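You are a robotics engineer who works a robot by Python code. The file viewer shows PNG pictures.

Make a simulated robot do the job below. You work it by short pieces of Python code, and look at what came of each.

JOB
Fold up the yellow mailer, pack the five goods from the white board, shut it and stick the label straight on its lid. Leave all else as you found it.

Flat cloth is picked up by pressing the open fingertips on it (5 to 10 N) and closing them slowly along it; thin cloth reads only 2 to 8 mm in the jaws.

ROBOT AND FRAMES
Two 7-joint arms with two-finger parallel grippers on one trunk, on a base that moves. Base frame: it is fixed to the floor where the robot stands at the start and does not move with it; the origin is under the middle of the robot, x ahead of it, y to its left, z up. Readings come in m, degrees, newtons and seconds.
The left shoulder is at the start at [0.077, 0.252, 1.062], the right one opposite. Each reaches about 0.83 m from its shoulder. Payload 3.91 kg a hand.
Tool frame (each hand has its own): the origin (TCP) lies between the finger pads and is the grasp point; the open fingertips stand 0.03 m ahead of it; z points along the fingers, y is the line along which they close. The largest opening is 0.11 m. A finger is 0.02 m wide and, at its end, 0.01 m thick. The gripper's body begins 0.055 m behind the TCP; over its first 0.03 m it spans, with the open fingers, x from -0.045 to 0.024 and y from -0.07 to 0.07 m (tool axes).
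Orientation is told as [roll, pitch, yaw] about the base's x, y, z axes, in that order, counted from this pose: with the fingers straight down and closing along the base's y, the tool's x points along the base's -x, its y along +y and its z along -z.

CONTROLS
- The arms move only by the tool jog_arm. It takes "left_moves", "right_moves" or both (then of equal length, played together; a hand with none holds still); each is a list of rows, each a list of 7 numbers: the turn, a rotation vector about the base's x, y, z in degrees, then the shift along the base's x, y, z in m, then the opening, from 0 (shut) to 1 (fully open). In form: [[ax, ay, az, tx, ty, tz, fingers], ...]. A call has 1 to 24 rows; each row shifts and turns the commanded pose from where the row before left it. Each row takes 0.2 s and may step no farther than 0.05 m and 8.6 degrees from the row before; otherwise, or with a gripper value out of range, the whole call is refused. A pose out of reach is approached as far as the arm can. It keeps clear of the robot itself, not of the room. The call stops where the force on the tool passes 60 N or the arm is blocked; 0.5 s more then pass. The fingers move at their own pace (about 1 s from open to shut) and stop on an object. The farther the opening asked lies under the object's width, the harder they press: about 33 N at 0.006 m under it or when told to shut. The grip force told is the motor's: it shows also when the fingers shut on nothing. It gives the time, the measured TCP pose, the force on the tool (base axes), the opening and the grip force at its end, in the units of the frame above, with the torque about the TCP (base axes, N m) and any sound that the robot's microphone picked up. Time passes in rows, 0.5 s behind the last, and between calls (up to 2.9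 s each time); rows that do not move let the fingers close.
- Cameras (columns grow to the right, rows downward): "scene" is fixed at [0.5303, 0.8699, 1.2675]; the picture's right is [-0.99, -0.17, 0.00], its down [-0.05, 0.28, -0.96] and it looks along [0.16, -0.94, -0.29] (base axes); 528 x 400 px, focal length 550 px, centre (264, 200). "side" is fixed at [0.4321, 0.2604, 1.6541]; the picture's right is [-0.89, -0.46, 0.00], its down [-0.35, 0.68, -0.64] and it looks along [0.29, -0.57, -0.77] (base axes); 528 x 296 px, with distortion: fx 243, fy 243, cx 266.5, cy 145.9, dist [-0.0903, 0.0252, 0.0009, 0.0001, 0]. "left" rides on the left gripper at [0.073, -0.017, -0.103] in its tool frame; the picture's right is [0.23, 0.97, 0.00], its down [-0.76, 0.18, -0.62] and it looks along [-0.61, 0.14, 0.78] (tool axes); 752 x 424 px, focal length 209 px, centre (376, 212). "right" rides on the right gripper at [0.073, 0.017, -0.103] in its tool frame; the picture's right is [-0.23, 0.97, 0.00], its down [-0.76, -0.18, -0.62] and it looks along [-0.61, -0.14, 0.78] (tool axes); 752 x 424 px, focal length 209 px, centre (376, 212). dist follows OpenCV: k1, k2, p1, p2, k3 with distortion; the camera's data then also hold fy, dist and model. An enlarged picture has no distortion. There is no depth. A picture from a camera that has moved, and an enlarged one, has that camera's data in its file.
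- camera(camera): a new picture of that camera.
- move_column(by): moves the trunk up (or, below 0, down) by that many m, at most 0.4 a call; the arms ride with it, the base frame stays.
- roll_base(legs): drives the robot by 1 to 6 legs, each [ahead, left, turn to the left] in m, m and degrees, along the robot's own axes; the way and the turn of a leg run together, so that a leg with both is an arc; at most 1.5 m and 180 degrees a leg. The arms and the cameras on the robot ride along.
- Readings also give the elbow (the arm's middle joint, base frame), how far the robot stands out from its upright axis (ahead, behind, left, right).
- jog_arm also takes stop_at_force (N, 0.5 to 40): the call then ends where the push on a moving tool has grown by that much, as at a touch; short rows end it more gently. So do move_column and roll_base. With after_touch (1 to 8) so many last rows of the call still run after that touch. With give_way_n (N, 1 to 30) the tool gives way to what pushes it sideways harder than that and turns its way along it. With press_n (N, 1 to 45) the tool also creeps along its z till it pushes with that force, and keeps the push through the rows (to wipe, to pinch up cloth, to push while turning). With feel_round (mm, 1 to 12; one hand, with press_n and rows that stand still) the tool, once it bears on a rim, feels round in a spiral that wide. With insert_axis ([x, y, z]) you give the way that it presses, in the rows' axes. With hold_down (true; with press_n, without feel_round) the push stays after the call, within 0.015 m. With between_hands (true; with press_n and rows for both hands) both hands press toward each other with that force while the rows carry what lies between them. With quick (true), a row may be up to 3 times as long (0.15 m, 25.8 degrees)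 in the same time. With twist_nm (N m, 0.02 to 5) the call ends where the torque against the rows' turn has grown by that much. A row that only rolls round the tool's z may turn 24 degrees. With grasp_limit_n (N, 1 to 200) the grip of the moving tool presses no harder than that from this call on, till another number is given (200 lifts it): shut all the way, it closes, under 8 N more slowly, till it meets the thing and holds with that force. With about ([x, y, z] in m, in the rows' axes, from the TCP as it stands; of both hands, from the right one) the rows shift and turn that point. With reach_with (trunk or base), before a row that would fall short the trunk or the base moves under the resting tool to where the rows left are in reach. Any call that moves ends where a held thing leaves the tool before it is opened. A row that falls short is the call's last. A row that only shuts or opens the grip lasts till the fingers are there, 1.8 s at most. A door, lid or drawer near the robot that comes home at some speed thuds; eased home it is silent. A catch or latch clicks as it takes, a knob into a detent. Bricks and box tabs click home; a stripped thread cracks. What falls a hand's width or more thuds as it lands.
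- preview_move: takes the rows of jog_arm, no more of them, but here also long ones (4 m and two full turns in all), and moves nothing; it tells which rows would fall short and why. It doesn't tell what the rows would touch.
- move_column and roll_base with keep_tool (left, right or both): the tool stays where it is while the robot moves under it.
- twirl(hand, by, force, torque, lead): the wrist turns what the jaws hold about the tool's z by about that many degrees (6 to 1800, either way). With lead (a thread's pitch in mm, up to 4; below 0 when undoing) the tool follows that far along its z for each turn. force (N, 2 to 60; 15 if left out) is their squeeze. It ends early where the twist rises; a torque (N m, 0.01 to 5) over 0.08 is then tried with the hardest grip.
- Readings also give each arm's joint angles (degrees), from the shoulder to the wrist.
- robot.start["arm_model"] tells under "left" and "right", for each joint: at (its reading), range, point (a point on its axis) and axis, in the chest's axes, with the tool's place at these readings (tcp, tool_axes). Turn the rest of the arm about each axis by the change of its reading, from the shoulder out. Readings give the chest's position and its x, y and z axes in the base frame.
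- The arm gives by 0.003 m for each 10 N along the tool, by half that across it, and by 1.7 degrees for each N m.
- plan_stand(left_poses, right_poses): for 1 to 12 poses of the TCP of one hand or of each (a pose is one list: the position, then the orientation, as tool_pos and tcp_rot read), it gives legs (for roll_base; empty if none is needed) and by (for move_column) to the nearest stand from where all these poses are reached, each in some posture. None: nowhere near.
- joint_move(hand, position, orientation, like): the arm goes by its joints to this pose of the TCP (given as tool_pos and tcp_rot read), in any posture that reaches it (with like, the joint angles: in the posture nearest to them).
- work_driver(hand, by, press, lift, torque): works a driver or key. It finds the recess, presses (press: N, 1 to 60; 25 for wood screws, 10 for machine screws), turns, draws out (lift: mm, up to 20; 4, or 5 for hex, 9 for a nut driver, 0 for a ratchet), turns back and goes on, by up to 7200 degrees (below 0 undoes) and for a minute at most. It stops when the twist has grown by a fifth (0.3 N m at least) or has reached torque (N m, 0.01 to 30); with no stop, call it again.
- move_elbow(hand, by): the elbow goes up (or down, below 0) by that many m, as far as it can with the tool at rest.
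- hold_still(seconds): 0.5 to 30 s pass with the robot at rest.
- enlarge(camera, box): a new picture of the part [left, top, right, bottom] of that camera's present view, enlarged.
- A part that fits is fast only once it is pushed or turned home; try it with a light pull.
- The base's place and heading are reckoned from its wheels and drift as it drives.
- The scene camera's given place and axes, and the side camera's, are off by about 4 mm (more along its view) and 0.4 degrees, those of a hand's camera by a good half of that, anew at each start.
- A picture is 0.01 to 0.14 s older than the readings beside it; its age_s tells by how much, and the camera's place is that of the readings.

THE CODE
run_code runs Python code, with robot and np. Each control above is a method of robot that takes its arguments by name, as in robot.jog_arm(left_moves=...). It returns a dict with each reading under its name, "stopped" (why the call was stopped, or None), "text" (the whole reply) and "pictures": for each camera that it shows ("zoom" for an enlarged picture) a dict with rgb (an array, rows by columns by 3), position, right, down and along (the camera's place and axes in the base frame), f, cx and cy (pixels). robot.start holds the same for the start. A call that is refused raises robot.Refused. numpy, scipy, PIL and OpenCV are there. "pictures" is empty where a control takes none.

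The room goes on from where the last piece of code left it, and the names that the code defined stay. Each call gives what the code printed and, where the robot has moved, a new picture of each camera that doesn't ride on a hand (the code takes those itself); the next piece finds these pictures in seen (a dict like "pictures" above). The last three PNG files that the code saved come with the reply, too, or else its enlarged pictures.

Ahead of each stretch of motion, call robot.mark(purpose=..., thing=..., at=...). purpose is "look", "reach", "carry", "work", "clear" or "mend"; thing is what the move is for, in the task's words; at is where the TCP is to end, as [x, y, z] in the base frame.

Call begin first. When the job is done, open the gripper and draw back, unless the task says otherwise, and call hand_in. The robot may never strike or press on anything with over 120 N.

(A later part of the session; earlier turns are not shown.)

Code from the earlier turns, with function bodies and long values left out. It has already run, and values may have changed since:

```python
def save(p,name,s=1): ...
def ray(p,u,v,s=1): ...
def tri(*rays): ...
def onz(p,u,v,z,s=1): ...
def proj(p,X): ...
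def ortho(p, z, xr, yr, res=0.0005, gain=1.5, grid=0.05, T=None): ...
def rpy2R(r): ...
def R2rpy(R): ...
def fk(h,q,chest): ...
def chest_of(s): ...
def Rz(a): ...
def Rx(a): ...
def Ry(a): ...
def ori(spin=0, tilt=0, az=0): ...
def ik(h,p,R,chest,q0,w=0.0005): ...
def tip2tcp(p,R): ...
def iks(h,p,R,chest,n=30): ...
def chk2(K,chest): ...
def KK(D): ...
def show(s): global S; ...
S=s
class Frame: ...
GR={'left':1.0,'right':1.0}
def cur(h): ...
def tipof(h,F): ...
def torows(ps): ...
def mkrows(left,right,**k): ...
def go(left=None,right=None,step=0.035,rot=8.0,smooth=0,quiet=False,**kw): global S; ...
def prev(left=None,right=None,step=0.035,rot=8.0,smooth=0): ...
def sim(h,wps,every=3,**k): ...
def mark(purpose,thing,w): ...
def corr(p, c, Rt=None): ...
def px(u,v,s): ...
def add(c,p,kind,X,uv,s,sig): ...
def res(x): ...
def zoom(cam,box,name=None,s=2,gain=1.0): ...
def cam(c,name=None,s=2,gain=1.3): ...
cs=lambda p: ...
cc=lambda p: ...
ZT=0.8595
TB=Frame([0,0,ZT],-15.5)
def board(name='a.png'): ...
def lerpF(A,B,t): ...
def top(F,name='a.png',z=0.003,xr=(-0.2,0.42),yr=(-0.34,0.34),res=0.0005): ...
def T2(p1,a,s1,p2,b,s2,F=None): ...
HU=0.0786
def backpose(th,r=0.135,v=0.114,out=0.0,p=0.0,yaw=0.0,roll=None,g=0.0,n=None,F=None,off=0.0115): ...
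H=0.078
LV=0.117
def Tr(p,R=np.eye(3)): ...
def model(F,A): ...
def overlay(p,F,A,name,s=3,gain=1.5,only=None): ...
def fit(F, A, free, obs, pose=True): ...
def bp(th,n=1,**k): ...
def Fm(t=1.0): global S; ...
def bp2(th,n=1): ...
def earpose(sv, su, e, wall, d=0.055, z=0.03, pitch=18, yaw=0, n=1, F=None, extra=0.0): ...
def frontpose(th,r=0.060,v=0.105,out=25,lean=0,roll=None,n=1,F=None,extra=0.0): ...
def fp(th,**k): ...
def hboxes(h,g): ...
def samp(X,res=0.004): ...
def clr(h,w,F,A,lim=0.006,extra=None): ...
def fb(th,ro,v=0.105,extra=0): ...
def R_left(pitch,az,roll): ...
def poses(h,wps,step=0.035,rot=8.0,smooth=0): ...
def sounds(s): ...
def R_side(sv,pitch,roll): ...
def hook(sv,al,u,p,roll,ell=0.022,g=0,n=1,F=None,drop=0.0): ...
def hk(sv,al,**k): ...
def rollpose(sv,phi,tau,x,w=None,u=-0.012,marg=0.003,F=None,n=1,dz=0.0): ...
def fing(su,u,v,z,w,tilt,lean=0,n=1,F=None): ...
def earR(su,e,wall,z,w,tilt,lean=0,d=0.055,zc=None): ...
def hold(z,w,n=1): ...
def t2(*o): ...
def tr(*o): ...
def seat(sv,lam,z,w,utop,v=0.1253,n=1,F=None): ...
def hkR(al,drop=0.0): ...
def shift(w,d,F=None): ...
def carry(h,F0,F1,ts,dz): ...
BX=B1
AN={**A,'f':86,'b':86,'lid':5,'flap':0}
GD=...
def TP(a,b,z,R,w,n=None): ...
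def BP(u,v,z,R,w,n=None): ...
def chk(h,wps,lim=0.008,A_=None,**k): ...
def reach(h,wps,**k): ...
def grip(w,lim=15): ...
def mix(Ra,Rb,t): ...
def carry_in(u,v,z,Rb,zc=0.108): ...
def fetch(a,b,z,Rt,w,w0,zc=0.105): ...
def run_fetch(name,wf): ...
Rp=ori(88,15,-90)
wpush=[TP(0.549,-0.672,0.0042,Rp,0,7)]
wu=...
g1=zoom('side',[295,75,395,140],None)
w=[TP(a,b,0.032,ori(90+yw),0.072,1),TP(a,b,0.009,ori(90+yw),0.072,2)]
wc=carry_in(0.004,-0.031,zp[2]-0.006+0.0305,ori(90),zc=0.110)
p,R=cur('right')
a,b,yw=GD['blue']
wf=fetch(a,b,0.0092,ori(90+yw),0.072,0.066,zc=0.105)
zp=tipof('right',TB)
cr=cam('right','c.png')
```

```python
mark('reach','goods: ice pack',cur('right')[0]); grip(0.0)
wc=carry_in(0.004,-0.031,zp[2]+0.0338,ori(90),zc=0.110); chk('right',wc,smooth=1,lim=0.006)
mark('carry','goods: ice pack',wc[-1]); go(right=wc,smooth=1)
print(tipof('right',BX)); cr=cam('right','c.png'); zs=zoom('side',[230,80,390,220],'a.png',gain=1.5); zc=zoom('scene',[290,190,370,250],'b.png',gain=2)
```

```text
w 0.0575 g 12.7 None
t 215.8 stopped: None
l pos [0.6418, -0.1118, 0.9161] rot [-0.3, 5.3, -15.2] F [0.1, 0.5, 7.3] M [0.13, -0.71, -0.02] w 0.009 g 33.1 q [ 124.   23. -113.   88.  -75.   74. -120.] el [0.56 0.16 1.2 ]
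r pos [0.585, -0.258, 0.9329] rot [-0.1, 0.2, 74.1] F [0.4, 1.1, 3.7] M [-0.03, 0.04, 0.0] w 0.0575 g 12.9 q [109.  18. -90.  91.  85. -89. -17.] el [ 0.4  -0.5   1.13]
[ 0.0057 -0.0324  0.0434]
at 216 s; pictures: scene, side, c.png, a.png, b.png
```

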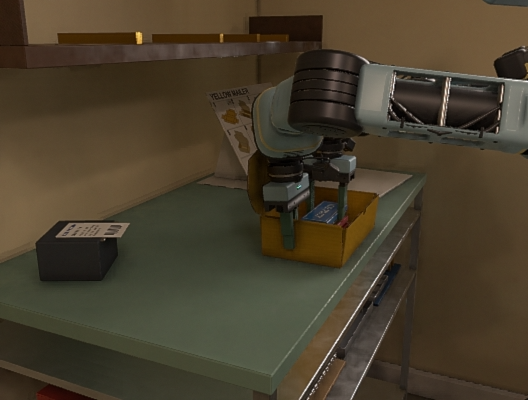

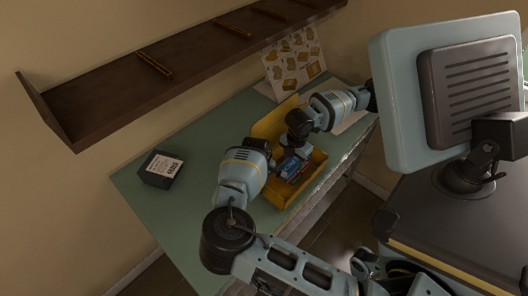

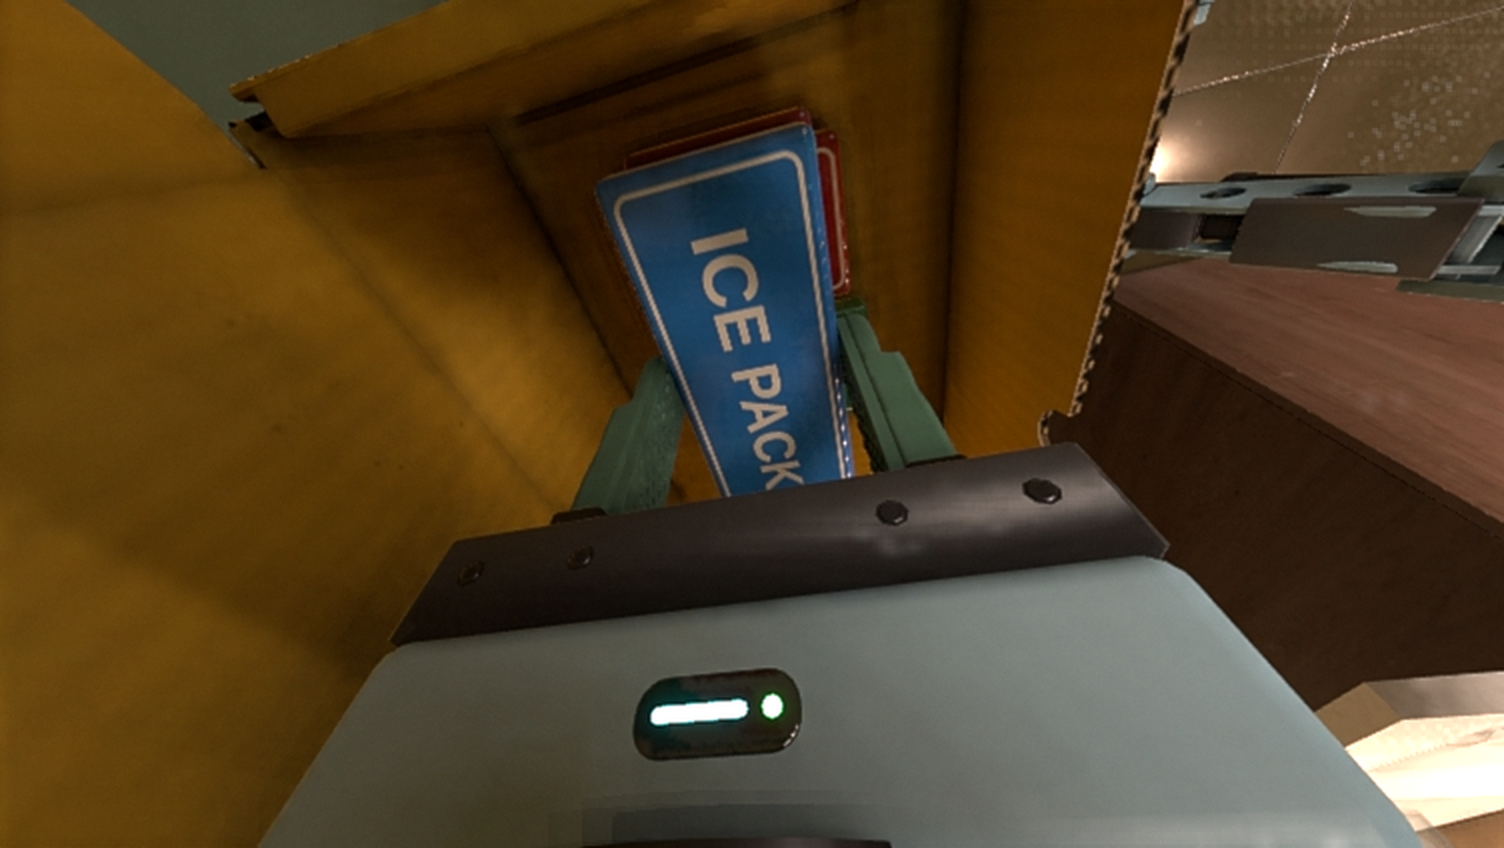

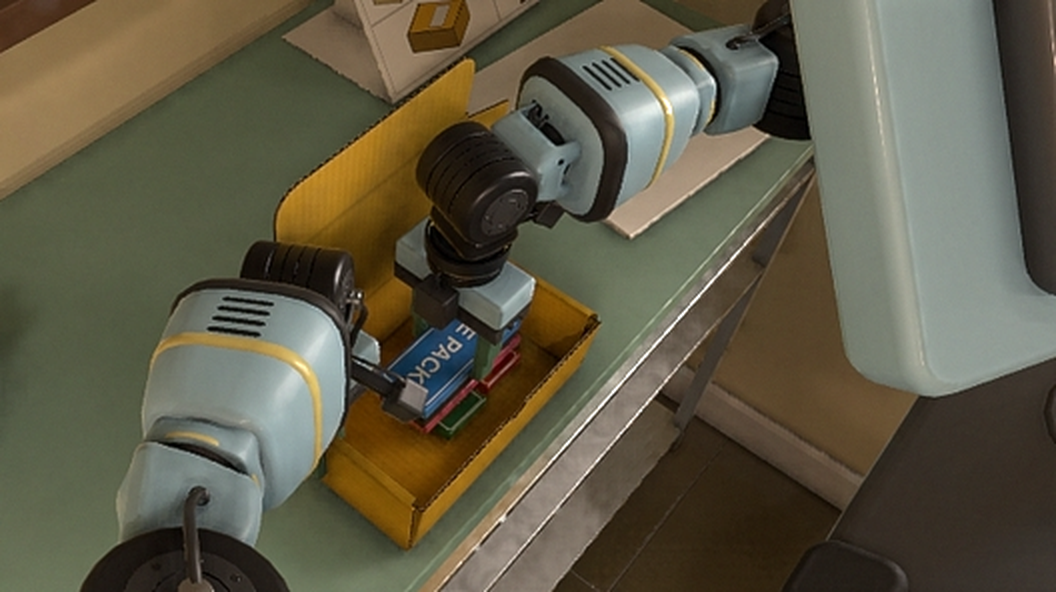

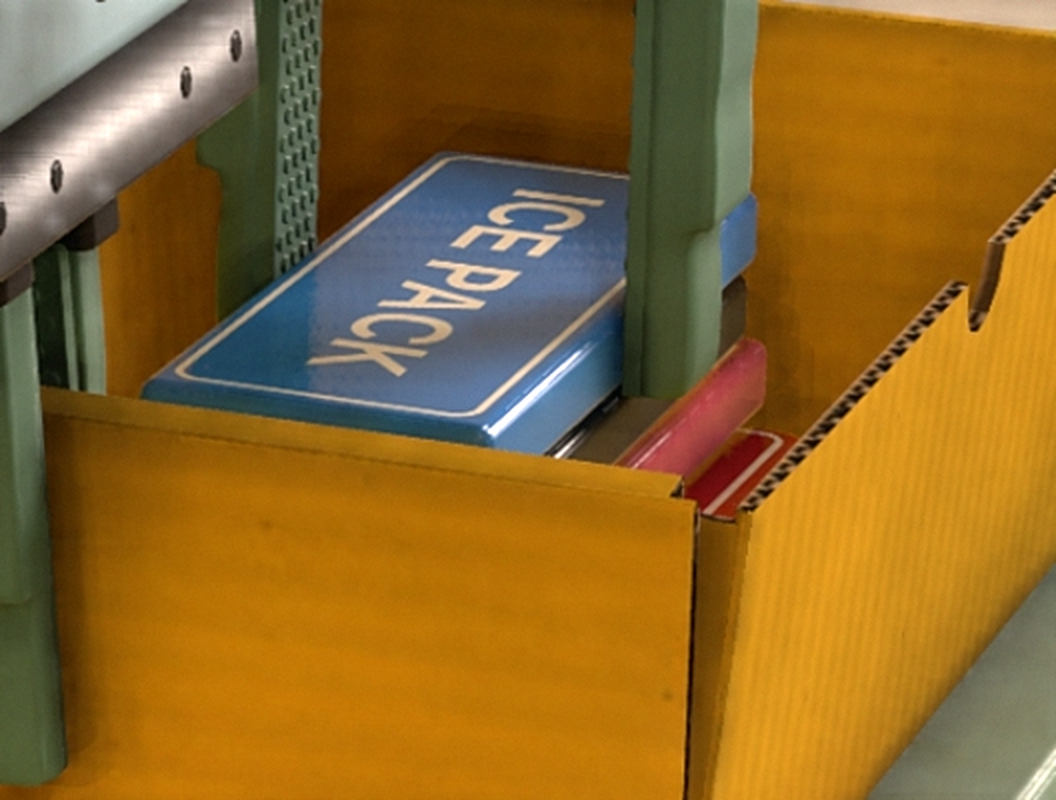

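```python
def lidfr(beta,b=None):
    b=np.radians(b or AN['b']); be=np.radians(beta)
    return np.array([HU+H*np.cos(b),0,0.0015+H*np.sin(b)]),np.array([-np.sin(be),0,np.cos(be)]),np.array([-np.cos(be),0,-np.sin(be)])
def wingpose(sv,om,beta,w,s=0.10,d=0.045,back=0.0,n=1,dz=0.0,b=None):
    gam,cs=((20,1) if sv>0 else (12,-1)); g=np.radians(gam); o=np.radians(om)
    h,L,N=lidfr(beta,b); D=np.cos(o)*np.array([0,sv,0.])+np.sin(o)*N
    zt=-(np.cos(g)*L+np.sin(g)*D); xt=cs*(np.sin(g)*L-np.cos(g)*D)
    return BX.pose(h+[0,sv*LV,dz]+s*L+d*D-back*zt,np.c_[xt,np.cross(zt,xt),zt],w/0.11,n)
zs=zoom('side',[230,80,390,220],None); zc=zoom('scene',[230,120,410,280],None)
overlay(zs,BX,AN,'a.png',s=2); overlay(zc,BX,AN,'b.png',s=2); overlay(cr,BX,AN,'c.png',s=2)
p,R=cur('right'); t0=tipof('right',BX); Ra=BX.M.T@R
wr=[BP(*t0,Ra,0.066,1),BP(t0[0],t0[1],t0[2]+0.02,Ra,0.066,1),BP(0.0,-0.05,0.10,Ra,0.06),BP(0.0,-0.13,0.175,ori(90,6,90),0.04),BP(0.02,-0.178,0.23,ori(90,12,90),0.03),wingpose(-1,0,1,0.03,back=0.055,n=None),wingpose(-1,0,1,0.03,back=0.035)]
chk('right',wr,smooth=1); 
seq=lambda sv:[wingpose(sv,0,1,0)]+[wingpose(sv,o,1,0) for o in range(8,97,8)]+[wingpose(sv,96,be,0) for be in range(7,50,7)]
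reach('right',wr+seq(-1),smooth=1); prev(right=wr+seq(-1)[::4]+seq(-1)[-1:])
wl=[BP(0.019,0.124,0.027,Ry(5)@R_side(1,90,-90),0.024,1),BP(0.003,0.124,0.06,ori(0),0.03),BP(-0.005,0.126,0.10,ori(5),0.03),BP(-0.01,0.15,0.175,ori(45,8,-90),0.03),BP(0.015,0.18,0.235,ori(85,18,-90),0.03),wingpose(1,0,1,0.03,back=0.055,n=None),wingpose(1,0,1,0.03,back=0.035)]
chk('left',wl,smooth=1); reach('left',wl+seq(1),smooth=1); prev(left=wl+seq(1)[::4]+seq(1)[-1:])
```

```text
n 35 err 0.0 qmin [ 109.   19. -104.   79.   16. -102.  -43.] qmax [121.  41. -74. 140. 103. -89. 111.] elbow b -0.49 -0.38
rows 34 every row is in reach
   0 [0.019 0.124 0.027] tip+/ebL -3, root+/ebL -3, tip-/ebL -0, root-/ebL -1, sbox/lid 4, wrist/lid -4, wrist/flap -9, sbox/wL 4, wrist/wL -3, tip+/oL -6, root+/oL -6, tip-/oL 3, root-/oL 2, tip+/iL 1, root+/iL 1, tip-/iL -4, root-/iL -4
   1 [0.017 0.124 0.031] sbox/lid 6, wrist/lid -1, wrist/flap -6, sbox/wL 6, wrist/wL 0, tip+/oL 7, root+/oL 7, tip-/iL 8, root-/iL 8
n 41 err 0.0 qmin [ 124.   -0. -142.   79. -149.   47. -120.] qmax [ 164.   40. -110.  137.  -53.   92.  161.] elbow b 0.18 0.4
rows 40 every row is in reach
at 216 s; pictures: scene, side, a.png, b.png, c.png
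```

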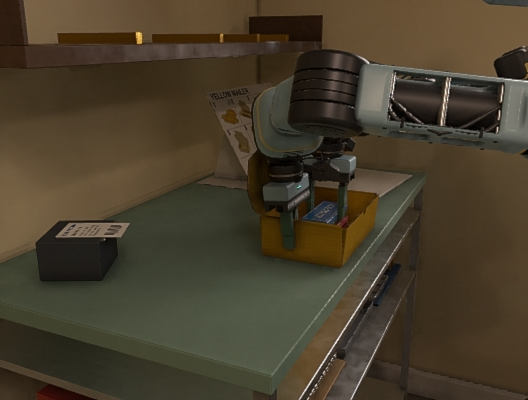

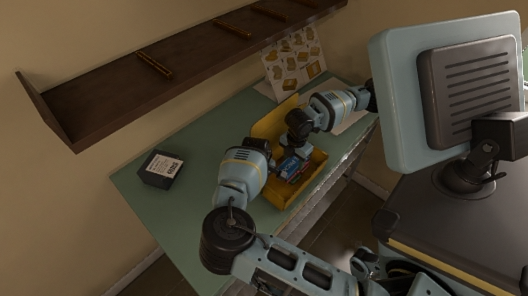

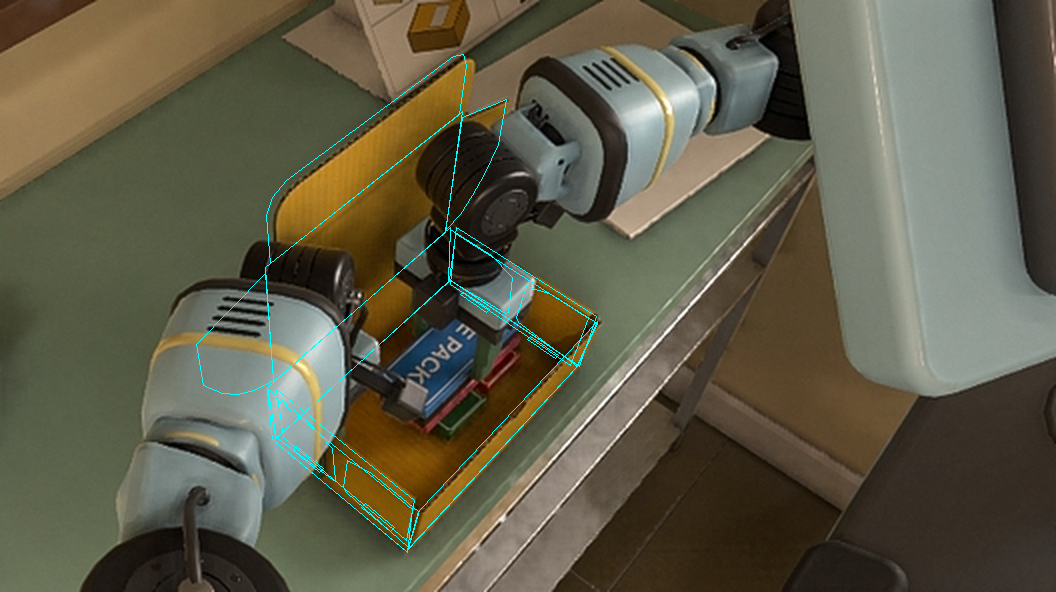

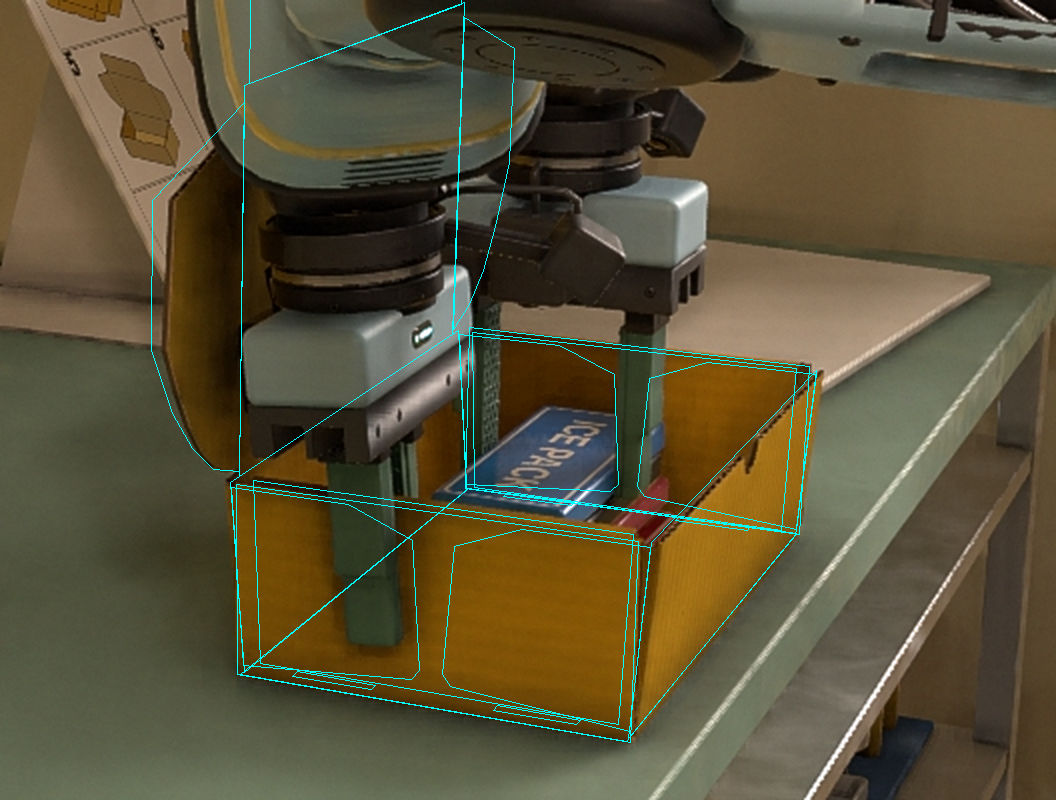

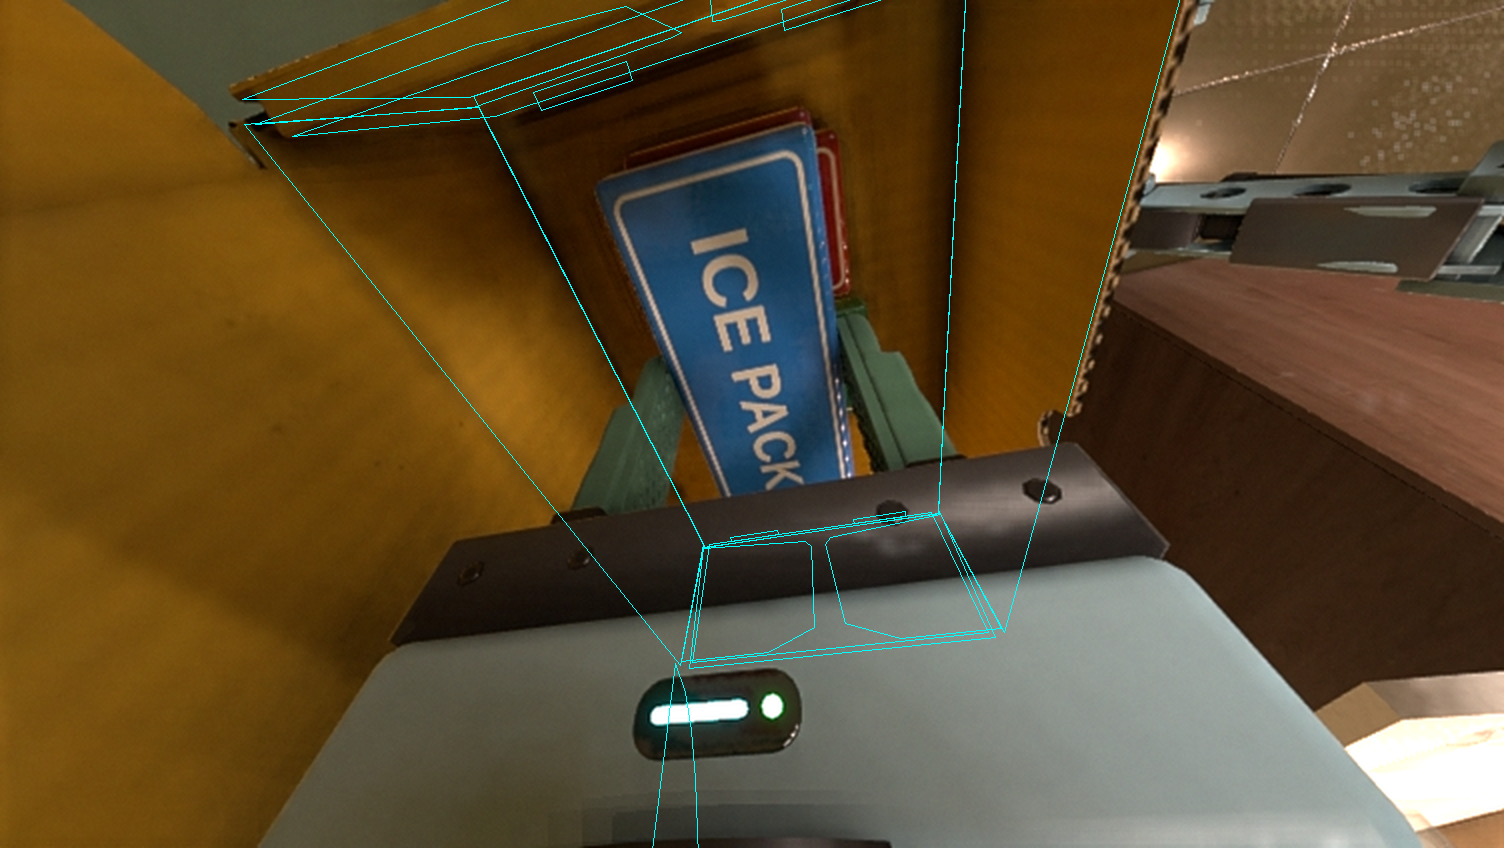

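```python
AN['lid']=7.5
wr=wr[:5]+[wingpose(-1,0,3.5,0.03,back=0.055,n=None),wingpose(-1,0,3.5,0.03,back=0.037)]
chk('right',wr,smooth=1)
mark('clear','goods: ice pack',wr[2]); go(right=wr[:1],quiet=True,grasp_limit_n=200)
mark('reach','yellow mailer: right wing',wr[-1]); go(right=wr[1:],smooth=1)
print(tipof('right',BX))
zs=zoom('side',[230,80,390,220],None); zc=zoom('scene',[230,100,410,280],None); cr=cam('right',None)
overlay(zs,BX,AN,'a.png',s=2); overlay(zc,BX,AN,'b.png',s=2); overlay(cr,BX,AN,'c.png',s=2)
```

```text
7 [ 0.    -0.11   0.156] body/flap 7
   8 [ 0.002 -0.129  0.175] body/flap 7
t 220.0 stopped: None
l pos [0.6418, -0.1118, 0.9161] rot [-0.3, 5.2, -15.2] F [-0.3, 0.4, 6.7] M [0.03, -0.65, -0.1] w 0.009 g 33.2 q [ 124.   23. -113.   88.  -75.   74. -120.] el [0.56 0.16 1.2 ]
r pos [0.612, -0.414, 1.1033] rot [-3.6, -12.2, 75.7] F [-1.0, 0.4, -1.1] M [-0.01, 0.0, 0.0] w 0.0301 g 0.0 q [120.  36. -75.  84.  98. -97. -41.] el [ 0.33 -0.58  1.19]
[ 0.0751 -0.169   0.2145]
at 220 s; pictures: scene, side, a.png, b.png, c.png
```

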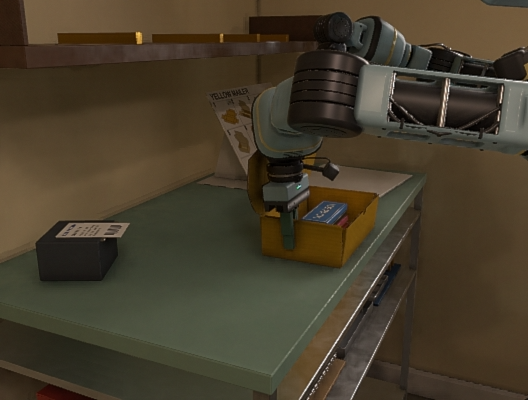

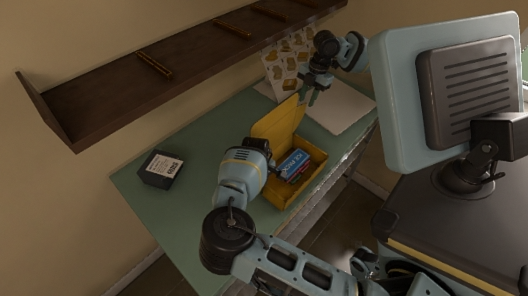

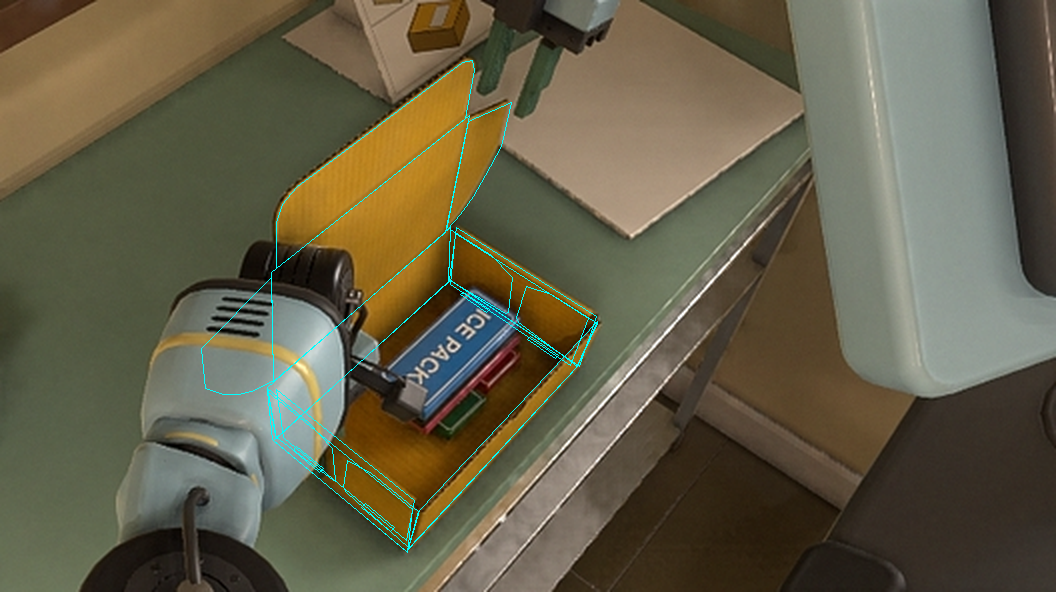

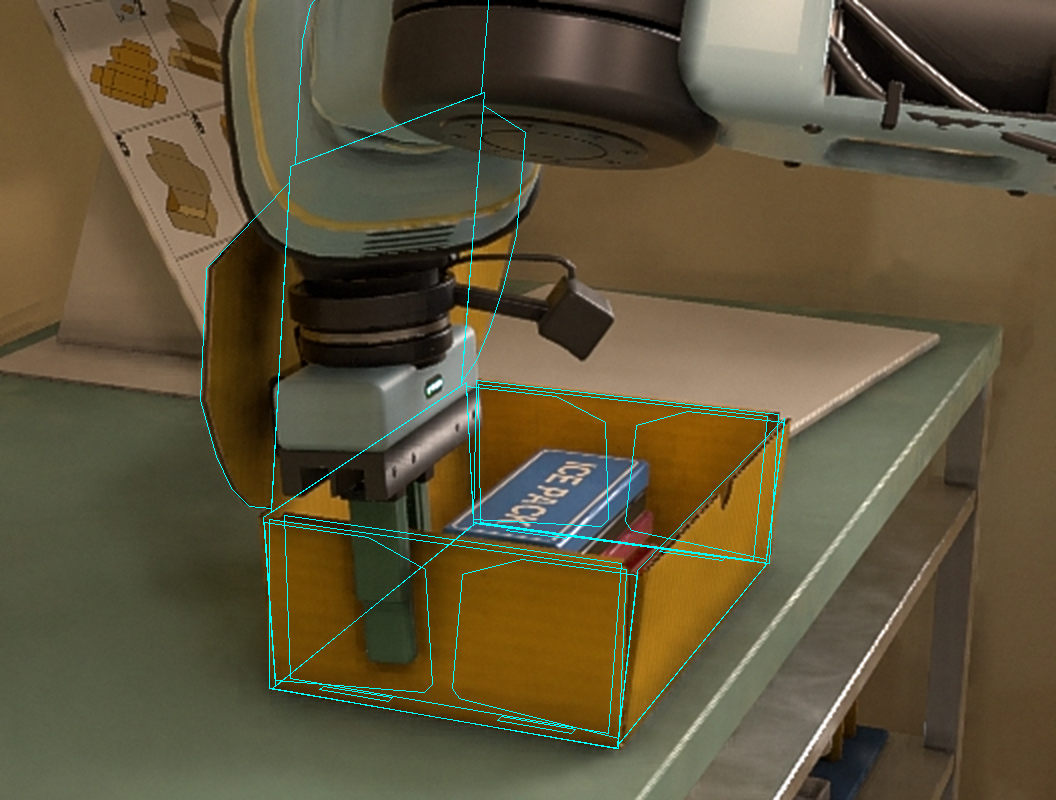

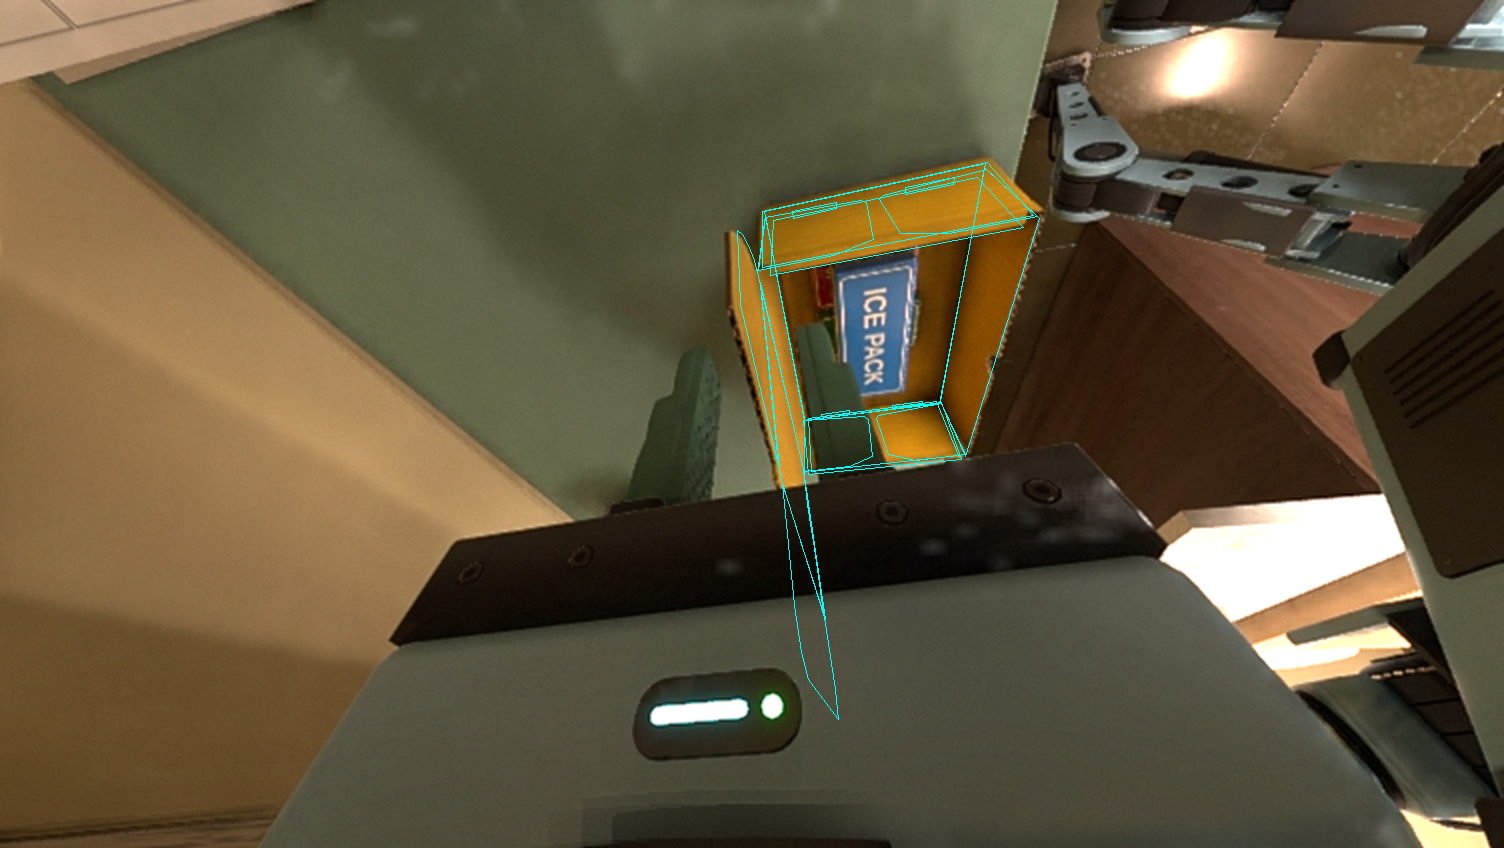

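```python
zr=zoom('right',[340,60,560,250],None); save(np.clip(zr['rgb']*1.5,0,255).astype(np.uint8),'a.png',2)
zs=zoom('side',[260,85,340,205],None); save(np.clip(zs['rgb']*1.7,0,255).astype(np.uint8),'b.png',2)
```

```text
at 220 s; pictures: a.png, b.png
```

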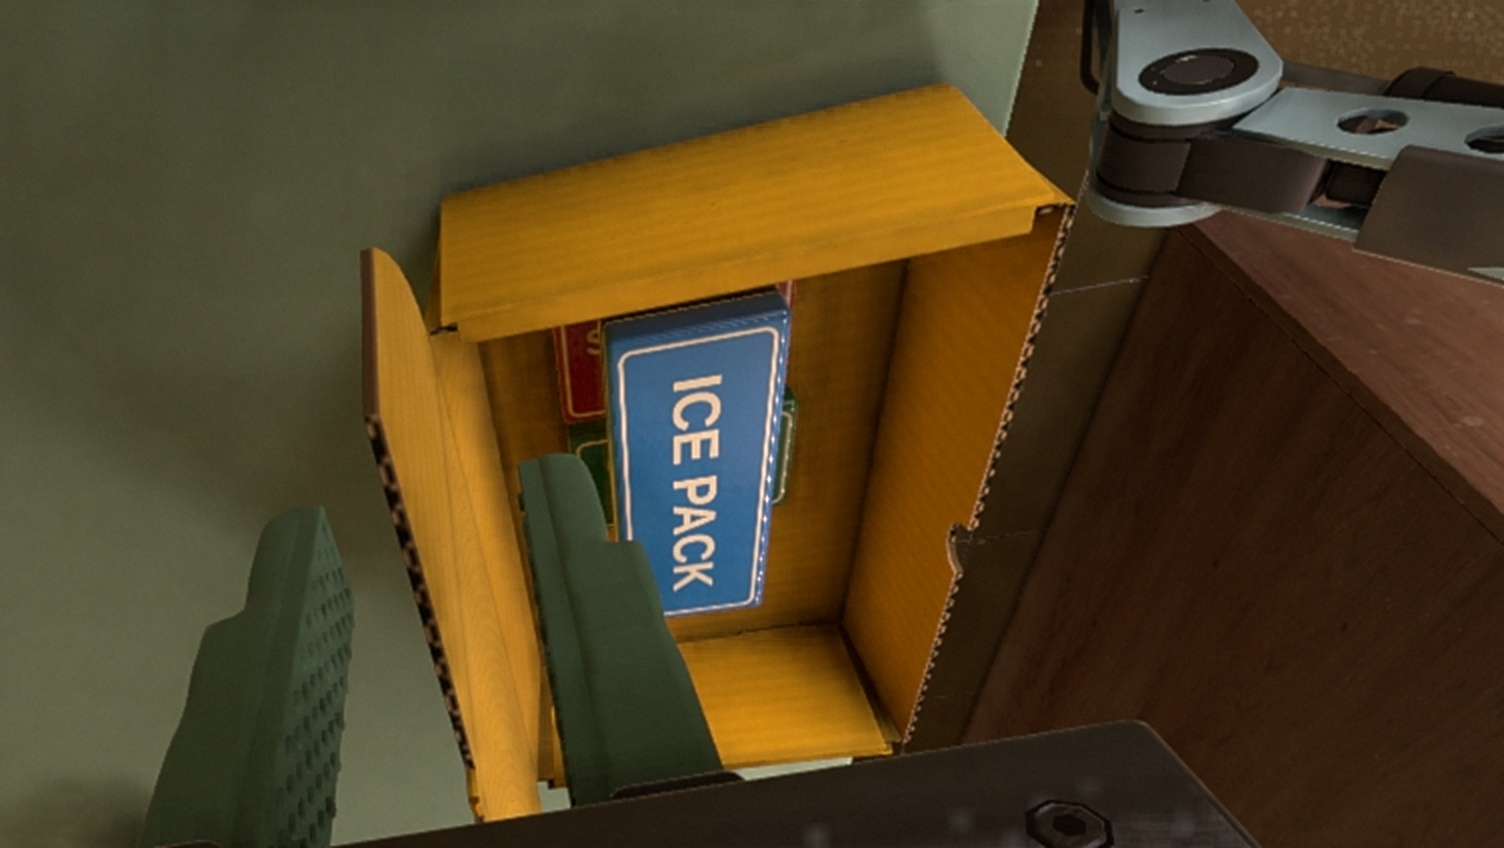

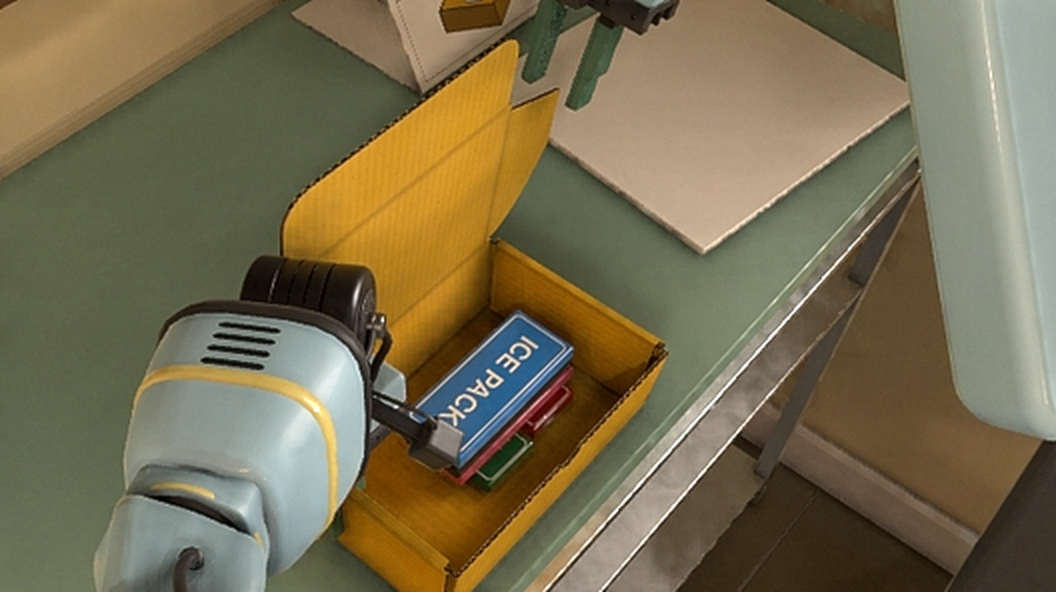

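```python
obs=[(zr,2,'wR',4,(367,250)),(zr,2,'wR',5,(371,416)),(zr,2,'wR',6,(470,768)),(zr,2,'f',2,(1070,206)),(zr,2,'f',1,(903,745)),(zr,2,'oR',3,(946,88)),(zr,2,'oR',0,(442,198)),(zr,2,'b',2,(431,333)),
(zs,2,'wR',5,(557,90)),(zs,2,'wR',6,(512,106)),(zs,2,'f',2,(666,352)),(zs,2,'f',1,(455,578)),(zs,2,'b',2,(491,241)),(zs,2,'oL',0,(341,540))][:-1]+[(zc,2,'oL',0,(271,688)),(zc,2,'oL',3,(617,747)),(zc,2,'f',2,(789,420)),(zc,2,'f',3,(768,563)),(zc,2,'wL',5,(212,265)),(zc,2,'wL',4,(205,398)),(zc,2,'b',1,(261,516))]
F3,A3=fit(BX,AN,['f','b','lid','wR','wL'],obs)
print(BX.l(F3.o),F3.yaw-BX.yaw); overlay(zr,F3,A3,'a.png',s=2)
P=model(F3,A3); print([F3.l(x) for x in P['wR'][[0,5,6]]],[F3.l(x) for x in P['wL'][[0,5,6]]],tipof('left',F3))
```

```text
res mm [-0.2 -1.2 -1.  -1.2 -0.4 -0.2  0.3  1.6 -0.1  1.5  0.3  0.8  0.3  0.9 -0.1  0.6  1.6 -1.7 -1.4  3.7  1.6 -0.1  1.1 -1.7  0.3 -1.7 -0.3 -0.5  0.7  0.1 -0.1
 -0.9 -1.5  0.6 -0.7  1.4  0.3  1.2  1.3  0.2]
pose [ 0.6276 -0.0615  0.    ] 0.01 {'f': 84.4, 'b': 86.0, 'lid': 6.9, 'wR': -2.2, 'wL': -0.3}
[ 0.0006 -0.0015  0.    ] 0.012215376544478573
[array([ 0.084 , -0.117 ,  0.0813]), array([ 0.0807, -0.1859,  0.2023]), array([ 0.0768, -0.117 ,  0.2261])] [array([0.084 , 0.117 , 0.0813]), array([0.0784, 0.186 , 0.2022]), array([0.0768, 0.117 , 0.2261])] [0.018  0.1251 0.0267]
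at 220 s; pictures: a.png
```

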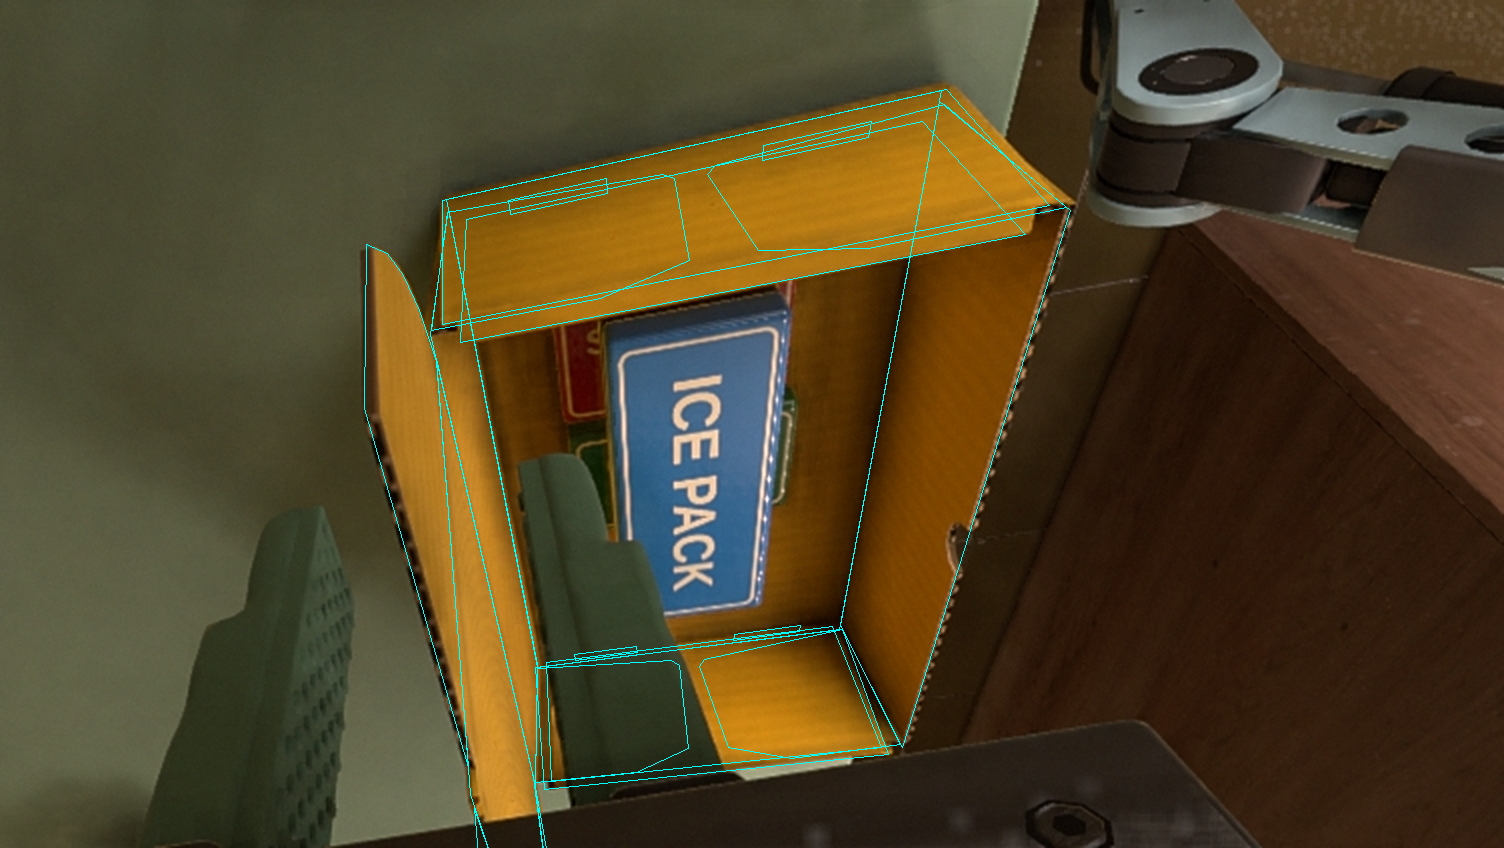

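```python
BX=F3; AN=A3
w=[wingpose(-1,0,3,0.024,back=0.018),wingpose(-1,0,3,0.016),wingpose(-1,0,3,0.0)]
mark('reach','yellow mailer: right wing',w[-1]); go(right=w); print(tipof('right',BX), BX.l(w[-1][0]+0.03*w[-1][1][:,2]))
wl=[BP(0.018,0.125,0.028,Ry(5)@R_side(1,90,-90),0.024,2),BP(0.003,0.125,0.06,ori(0),0.03),BP(-0.005,0.127,0.10,ori(5),0.03),BP(-0.012,0.15,0.175,ori(45,8,-90),0.03),BP(0.012,0.18,0.235,ori(85,18,-90),0.03),wingpose(1,0,3,0.03,back=0.057,n=None),wingpose(1,0,3,0.03,back=0.039)]
COMP={'left':True}
mark('clear','yellow mailer',wl[2]); go(left=wl[:1],quiet=True); COMP={}
mark('reach','yellow mailer: left wing',wl[-1]); go(left=wl[1:],smooth=1)
print(tipof('left',BX))
zs=zoom('side',[230,60,390,220],None); zc=zoom('scene',[230,100,410,280],None); cl=cam('left',None)
overlay(zs,BX,AN,'a.png',s=2); overlay(zc,BX,AN,'b.png',s=2); overlay(cl,BX,AN,'c.png',s=2)
```

```text
t 221.8 stopped: None
l pos [0.6418, -0.1118, 0.916] rot [-0.3, 5.4, -15.4] F [-1.4, 2.1, 9.0] M [0.04, -0.67, -0.08] w 0.009 g 33.1 q [ 124.   23. -113.   88.  -75.   74. -120.] el [0.56 0.16 1.2 ]
r pos [0.6183, -0.4109, 1.0692] rot [-3.5, -12.0, 75.1] F [0.1, 0.2, 0.6] M [-0.25, -0.02, -0.02] w 0.0023 g 32.9 q [116.  36. -76.  84.  95. -94. -41.] el [ 0.33 -0.58  1.17]
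[ 0.0798 -0.163   0.1804] [ 0.0789 -0.162   0.1792]
t 226.9 stopped: None
l pos [0.7115, -0.0662, 1.1046] rot [-3.5, 19.5, 73.2] F [0.3, -0.2, -0.1] M [-0.01, 0.01, 0.01] w 0.0302 g 0.0 q [ 140.   36. -110.   82.  -56.   74.  -50.] el [0.53 0.24 1.28]
r pos [0.6192, -0.4106, 1.0676] rot [-3.5, -11.9, 75.1] F [0.0, 0.1, 0.8] M [-0.4, 0.02, -0.02] w 0.0023 g 33.2 q [117.  36. -78.  84.  96. -93. -41.] el [ 0.34 -0.58  1.18]
[0.0774 0.1778 0.2169]
at 227 s; pictures: scene, side, a.png, b.png, c.png
```

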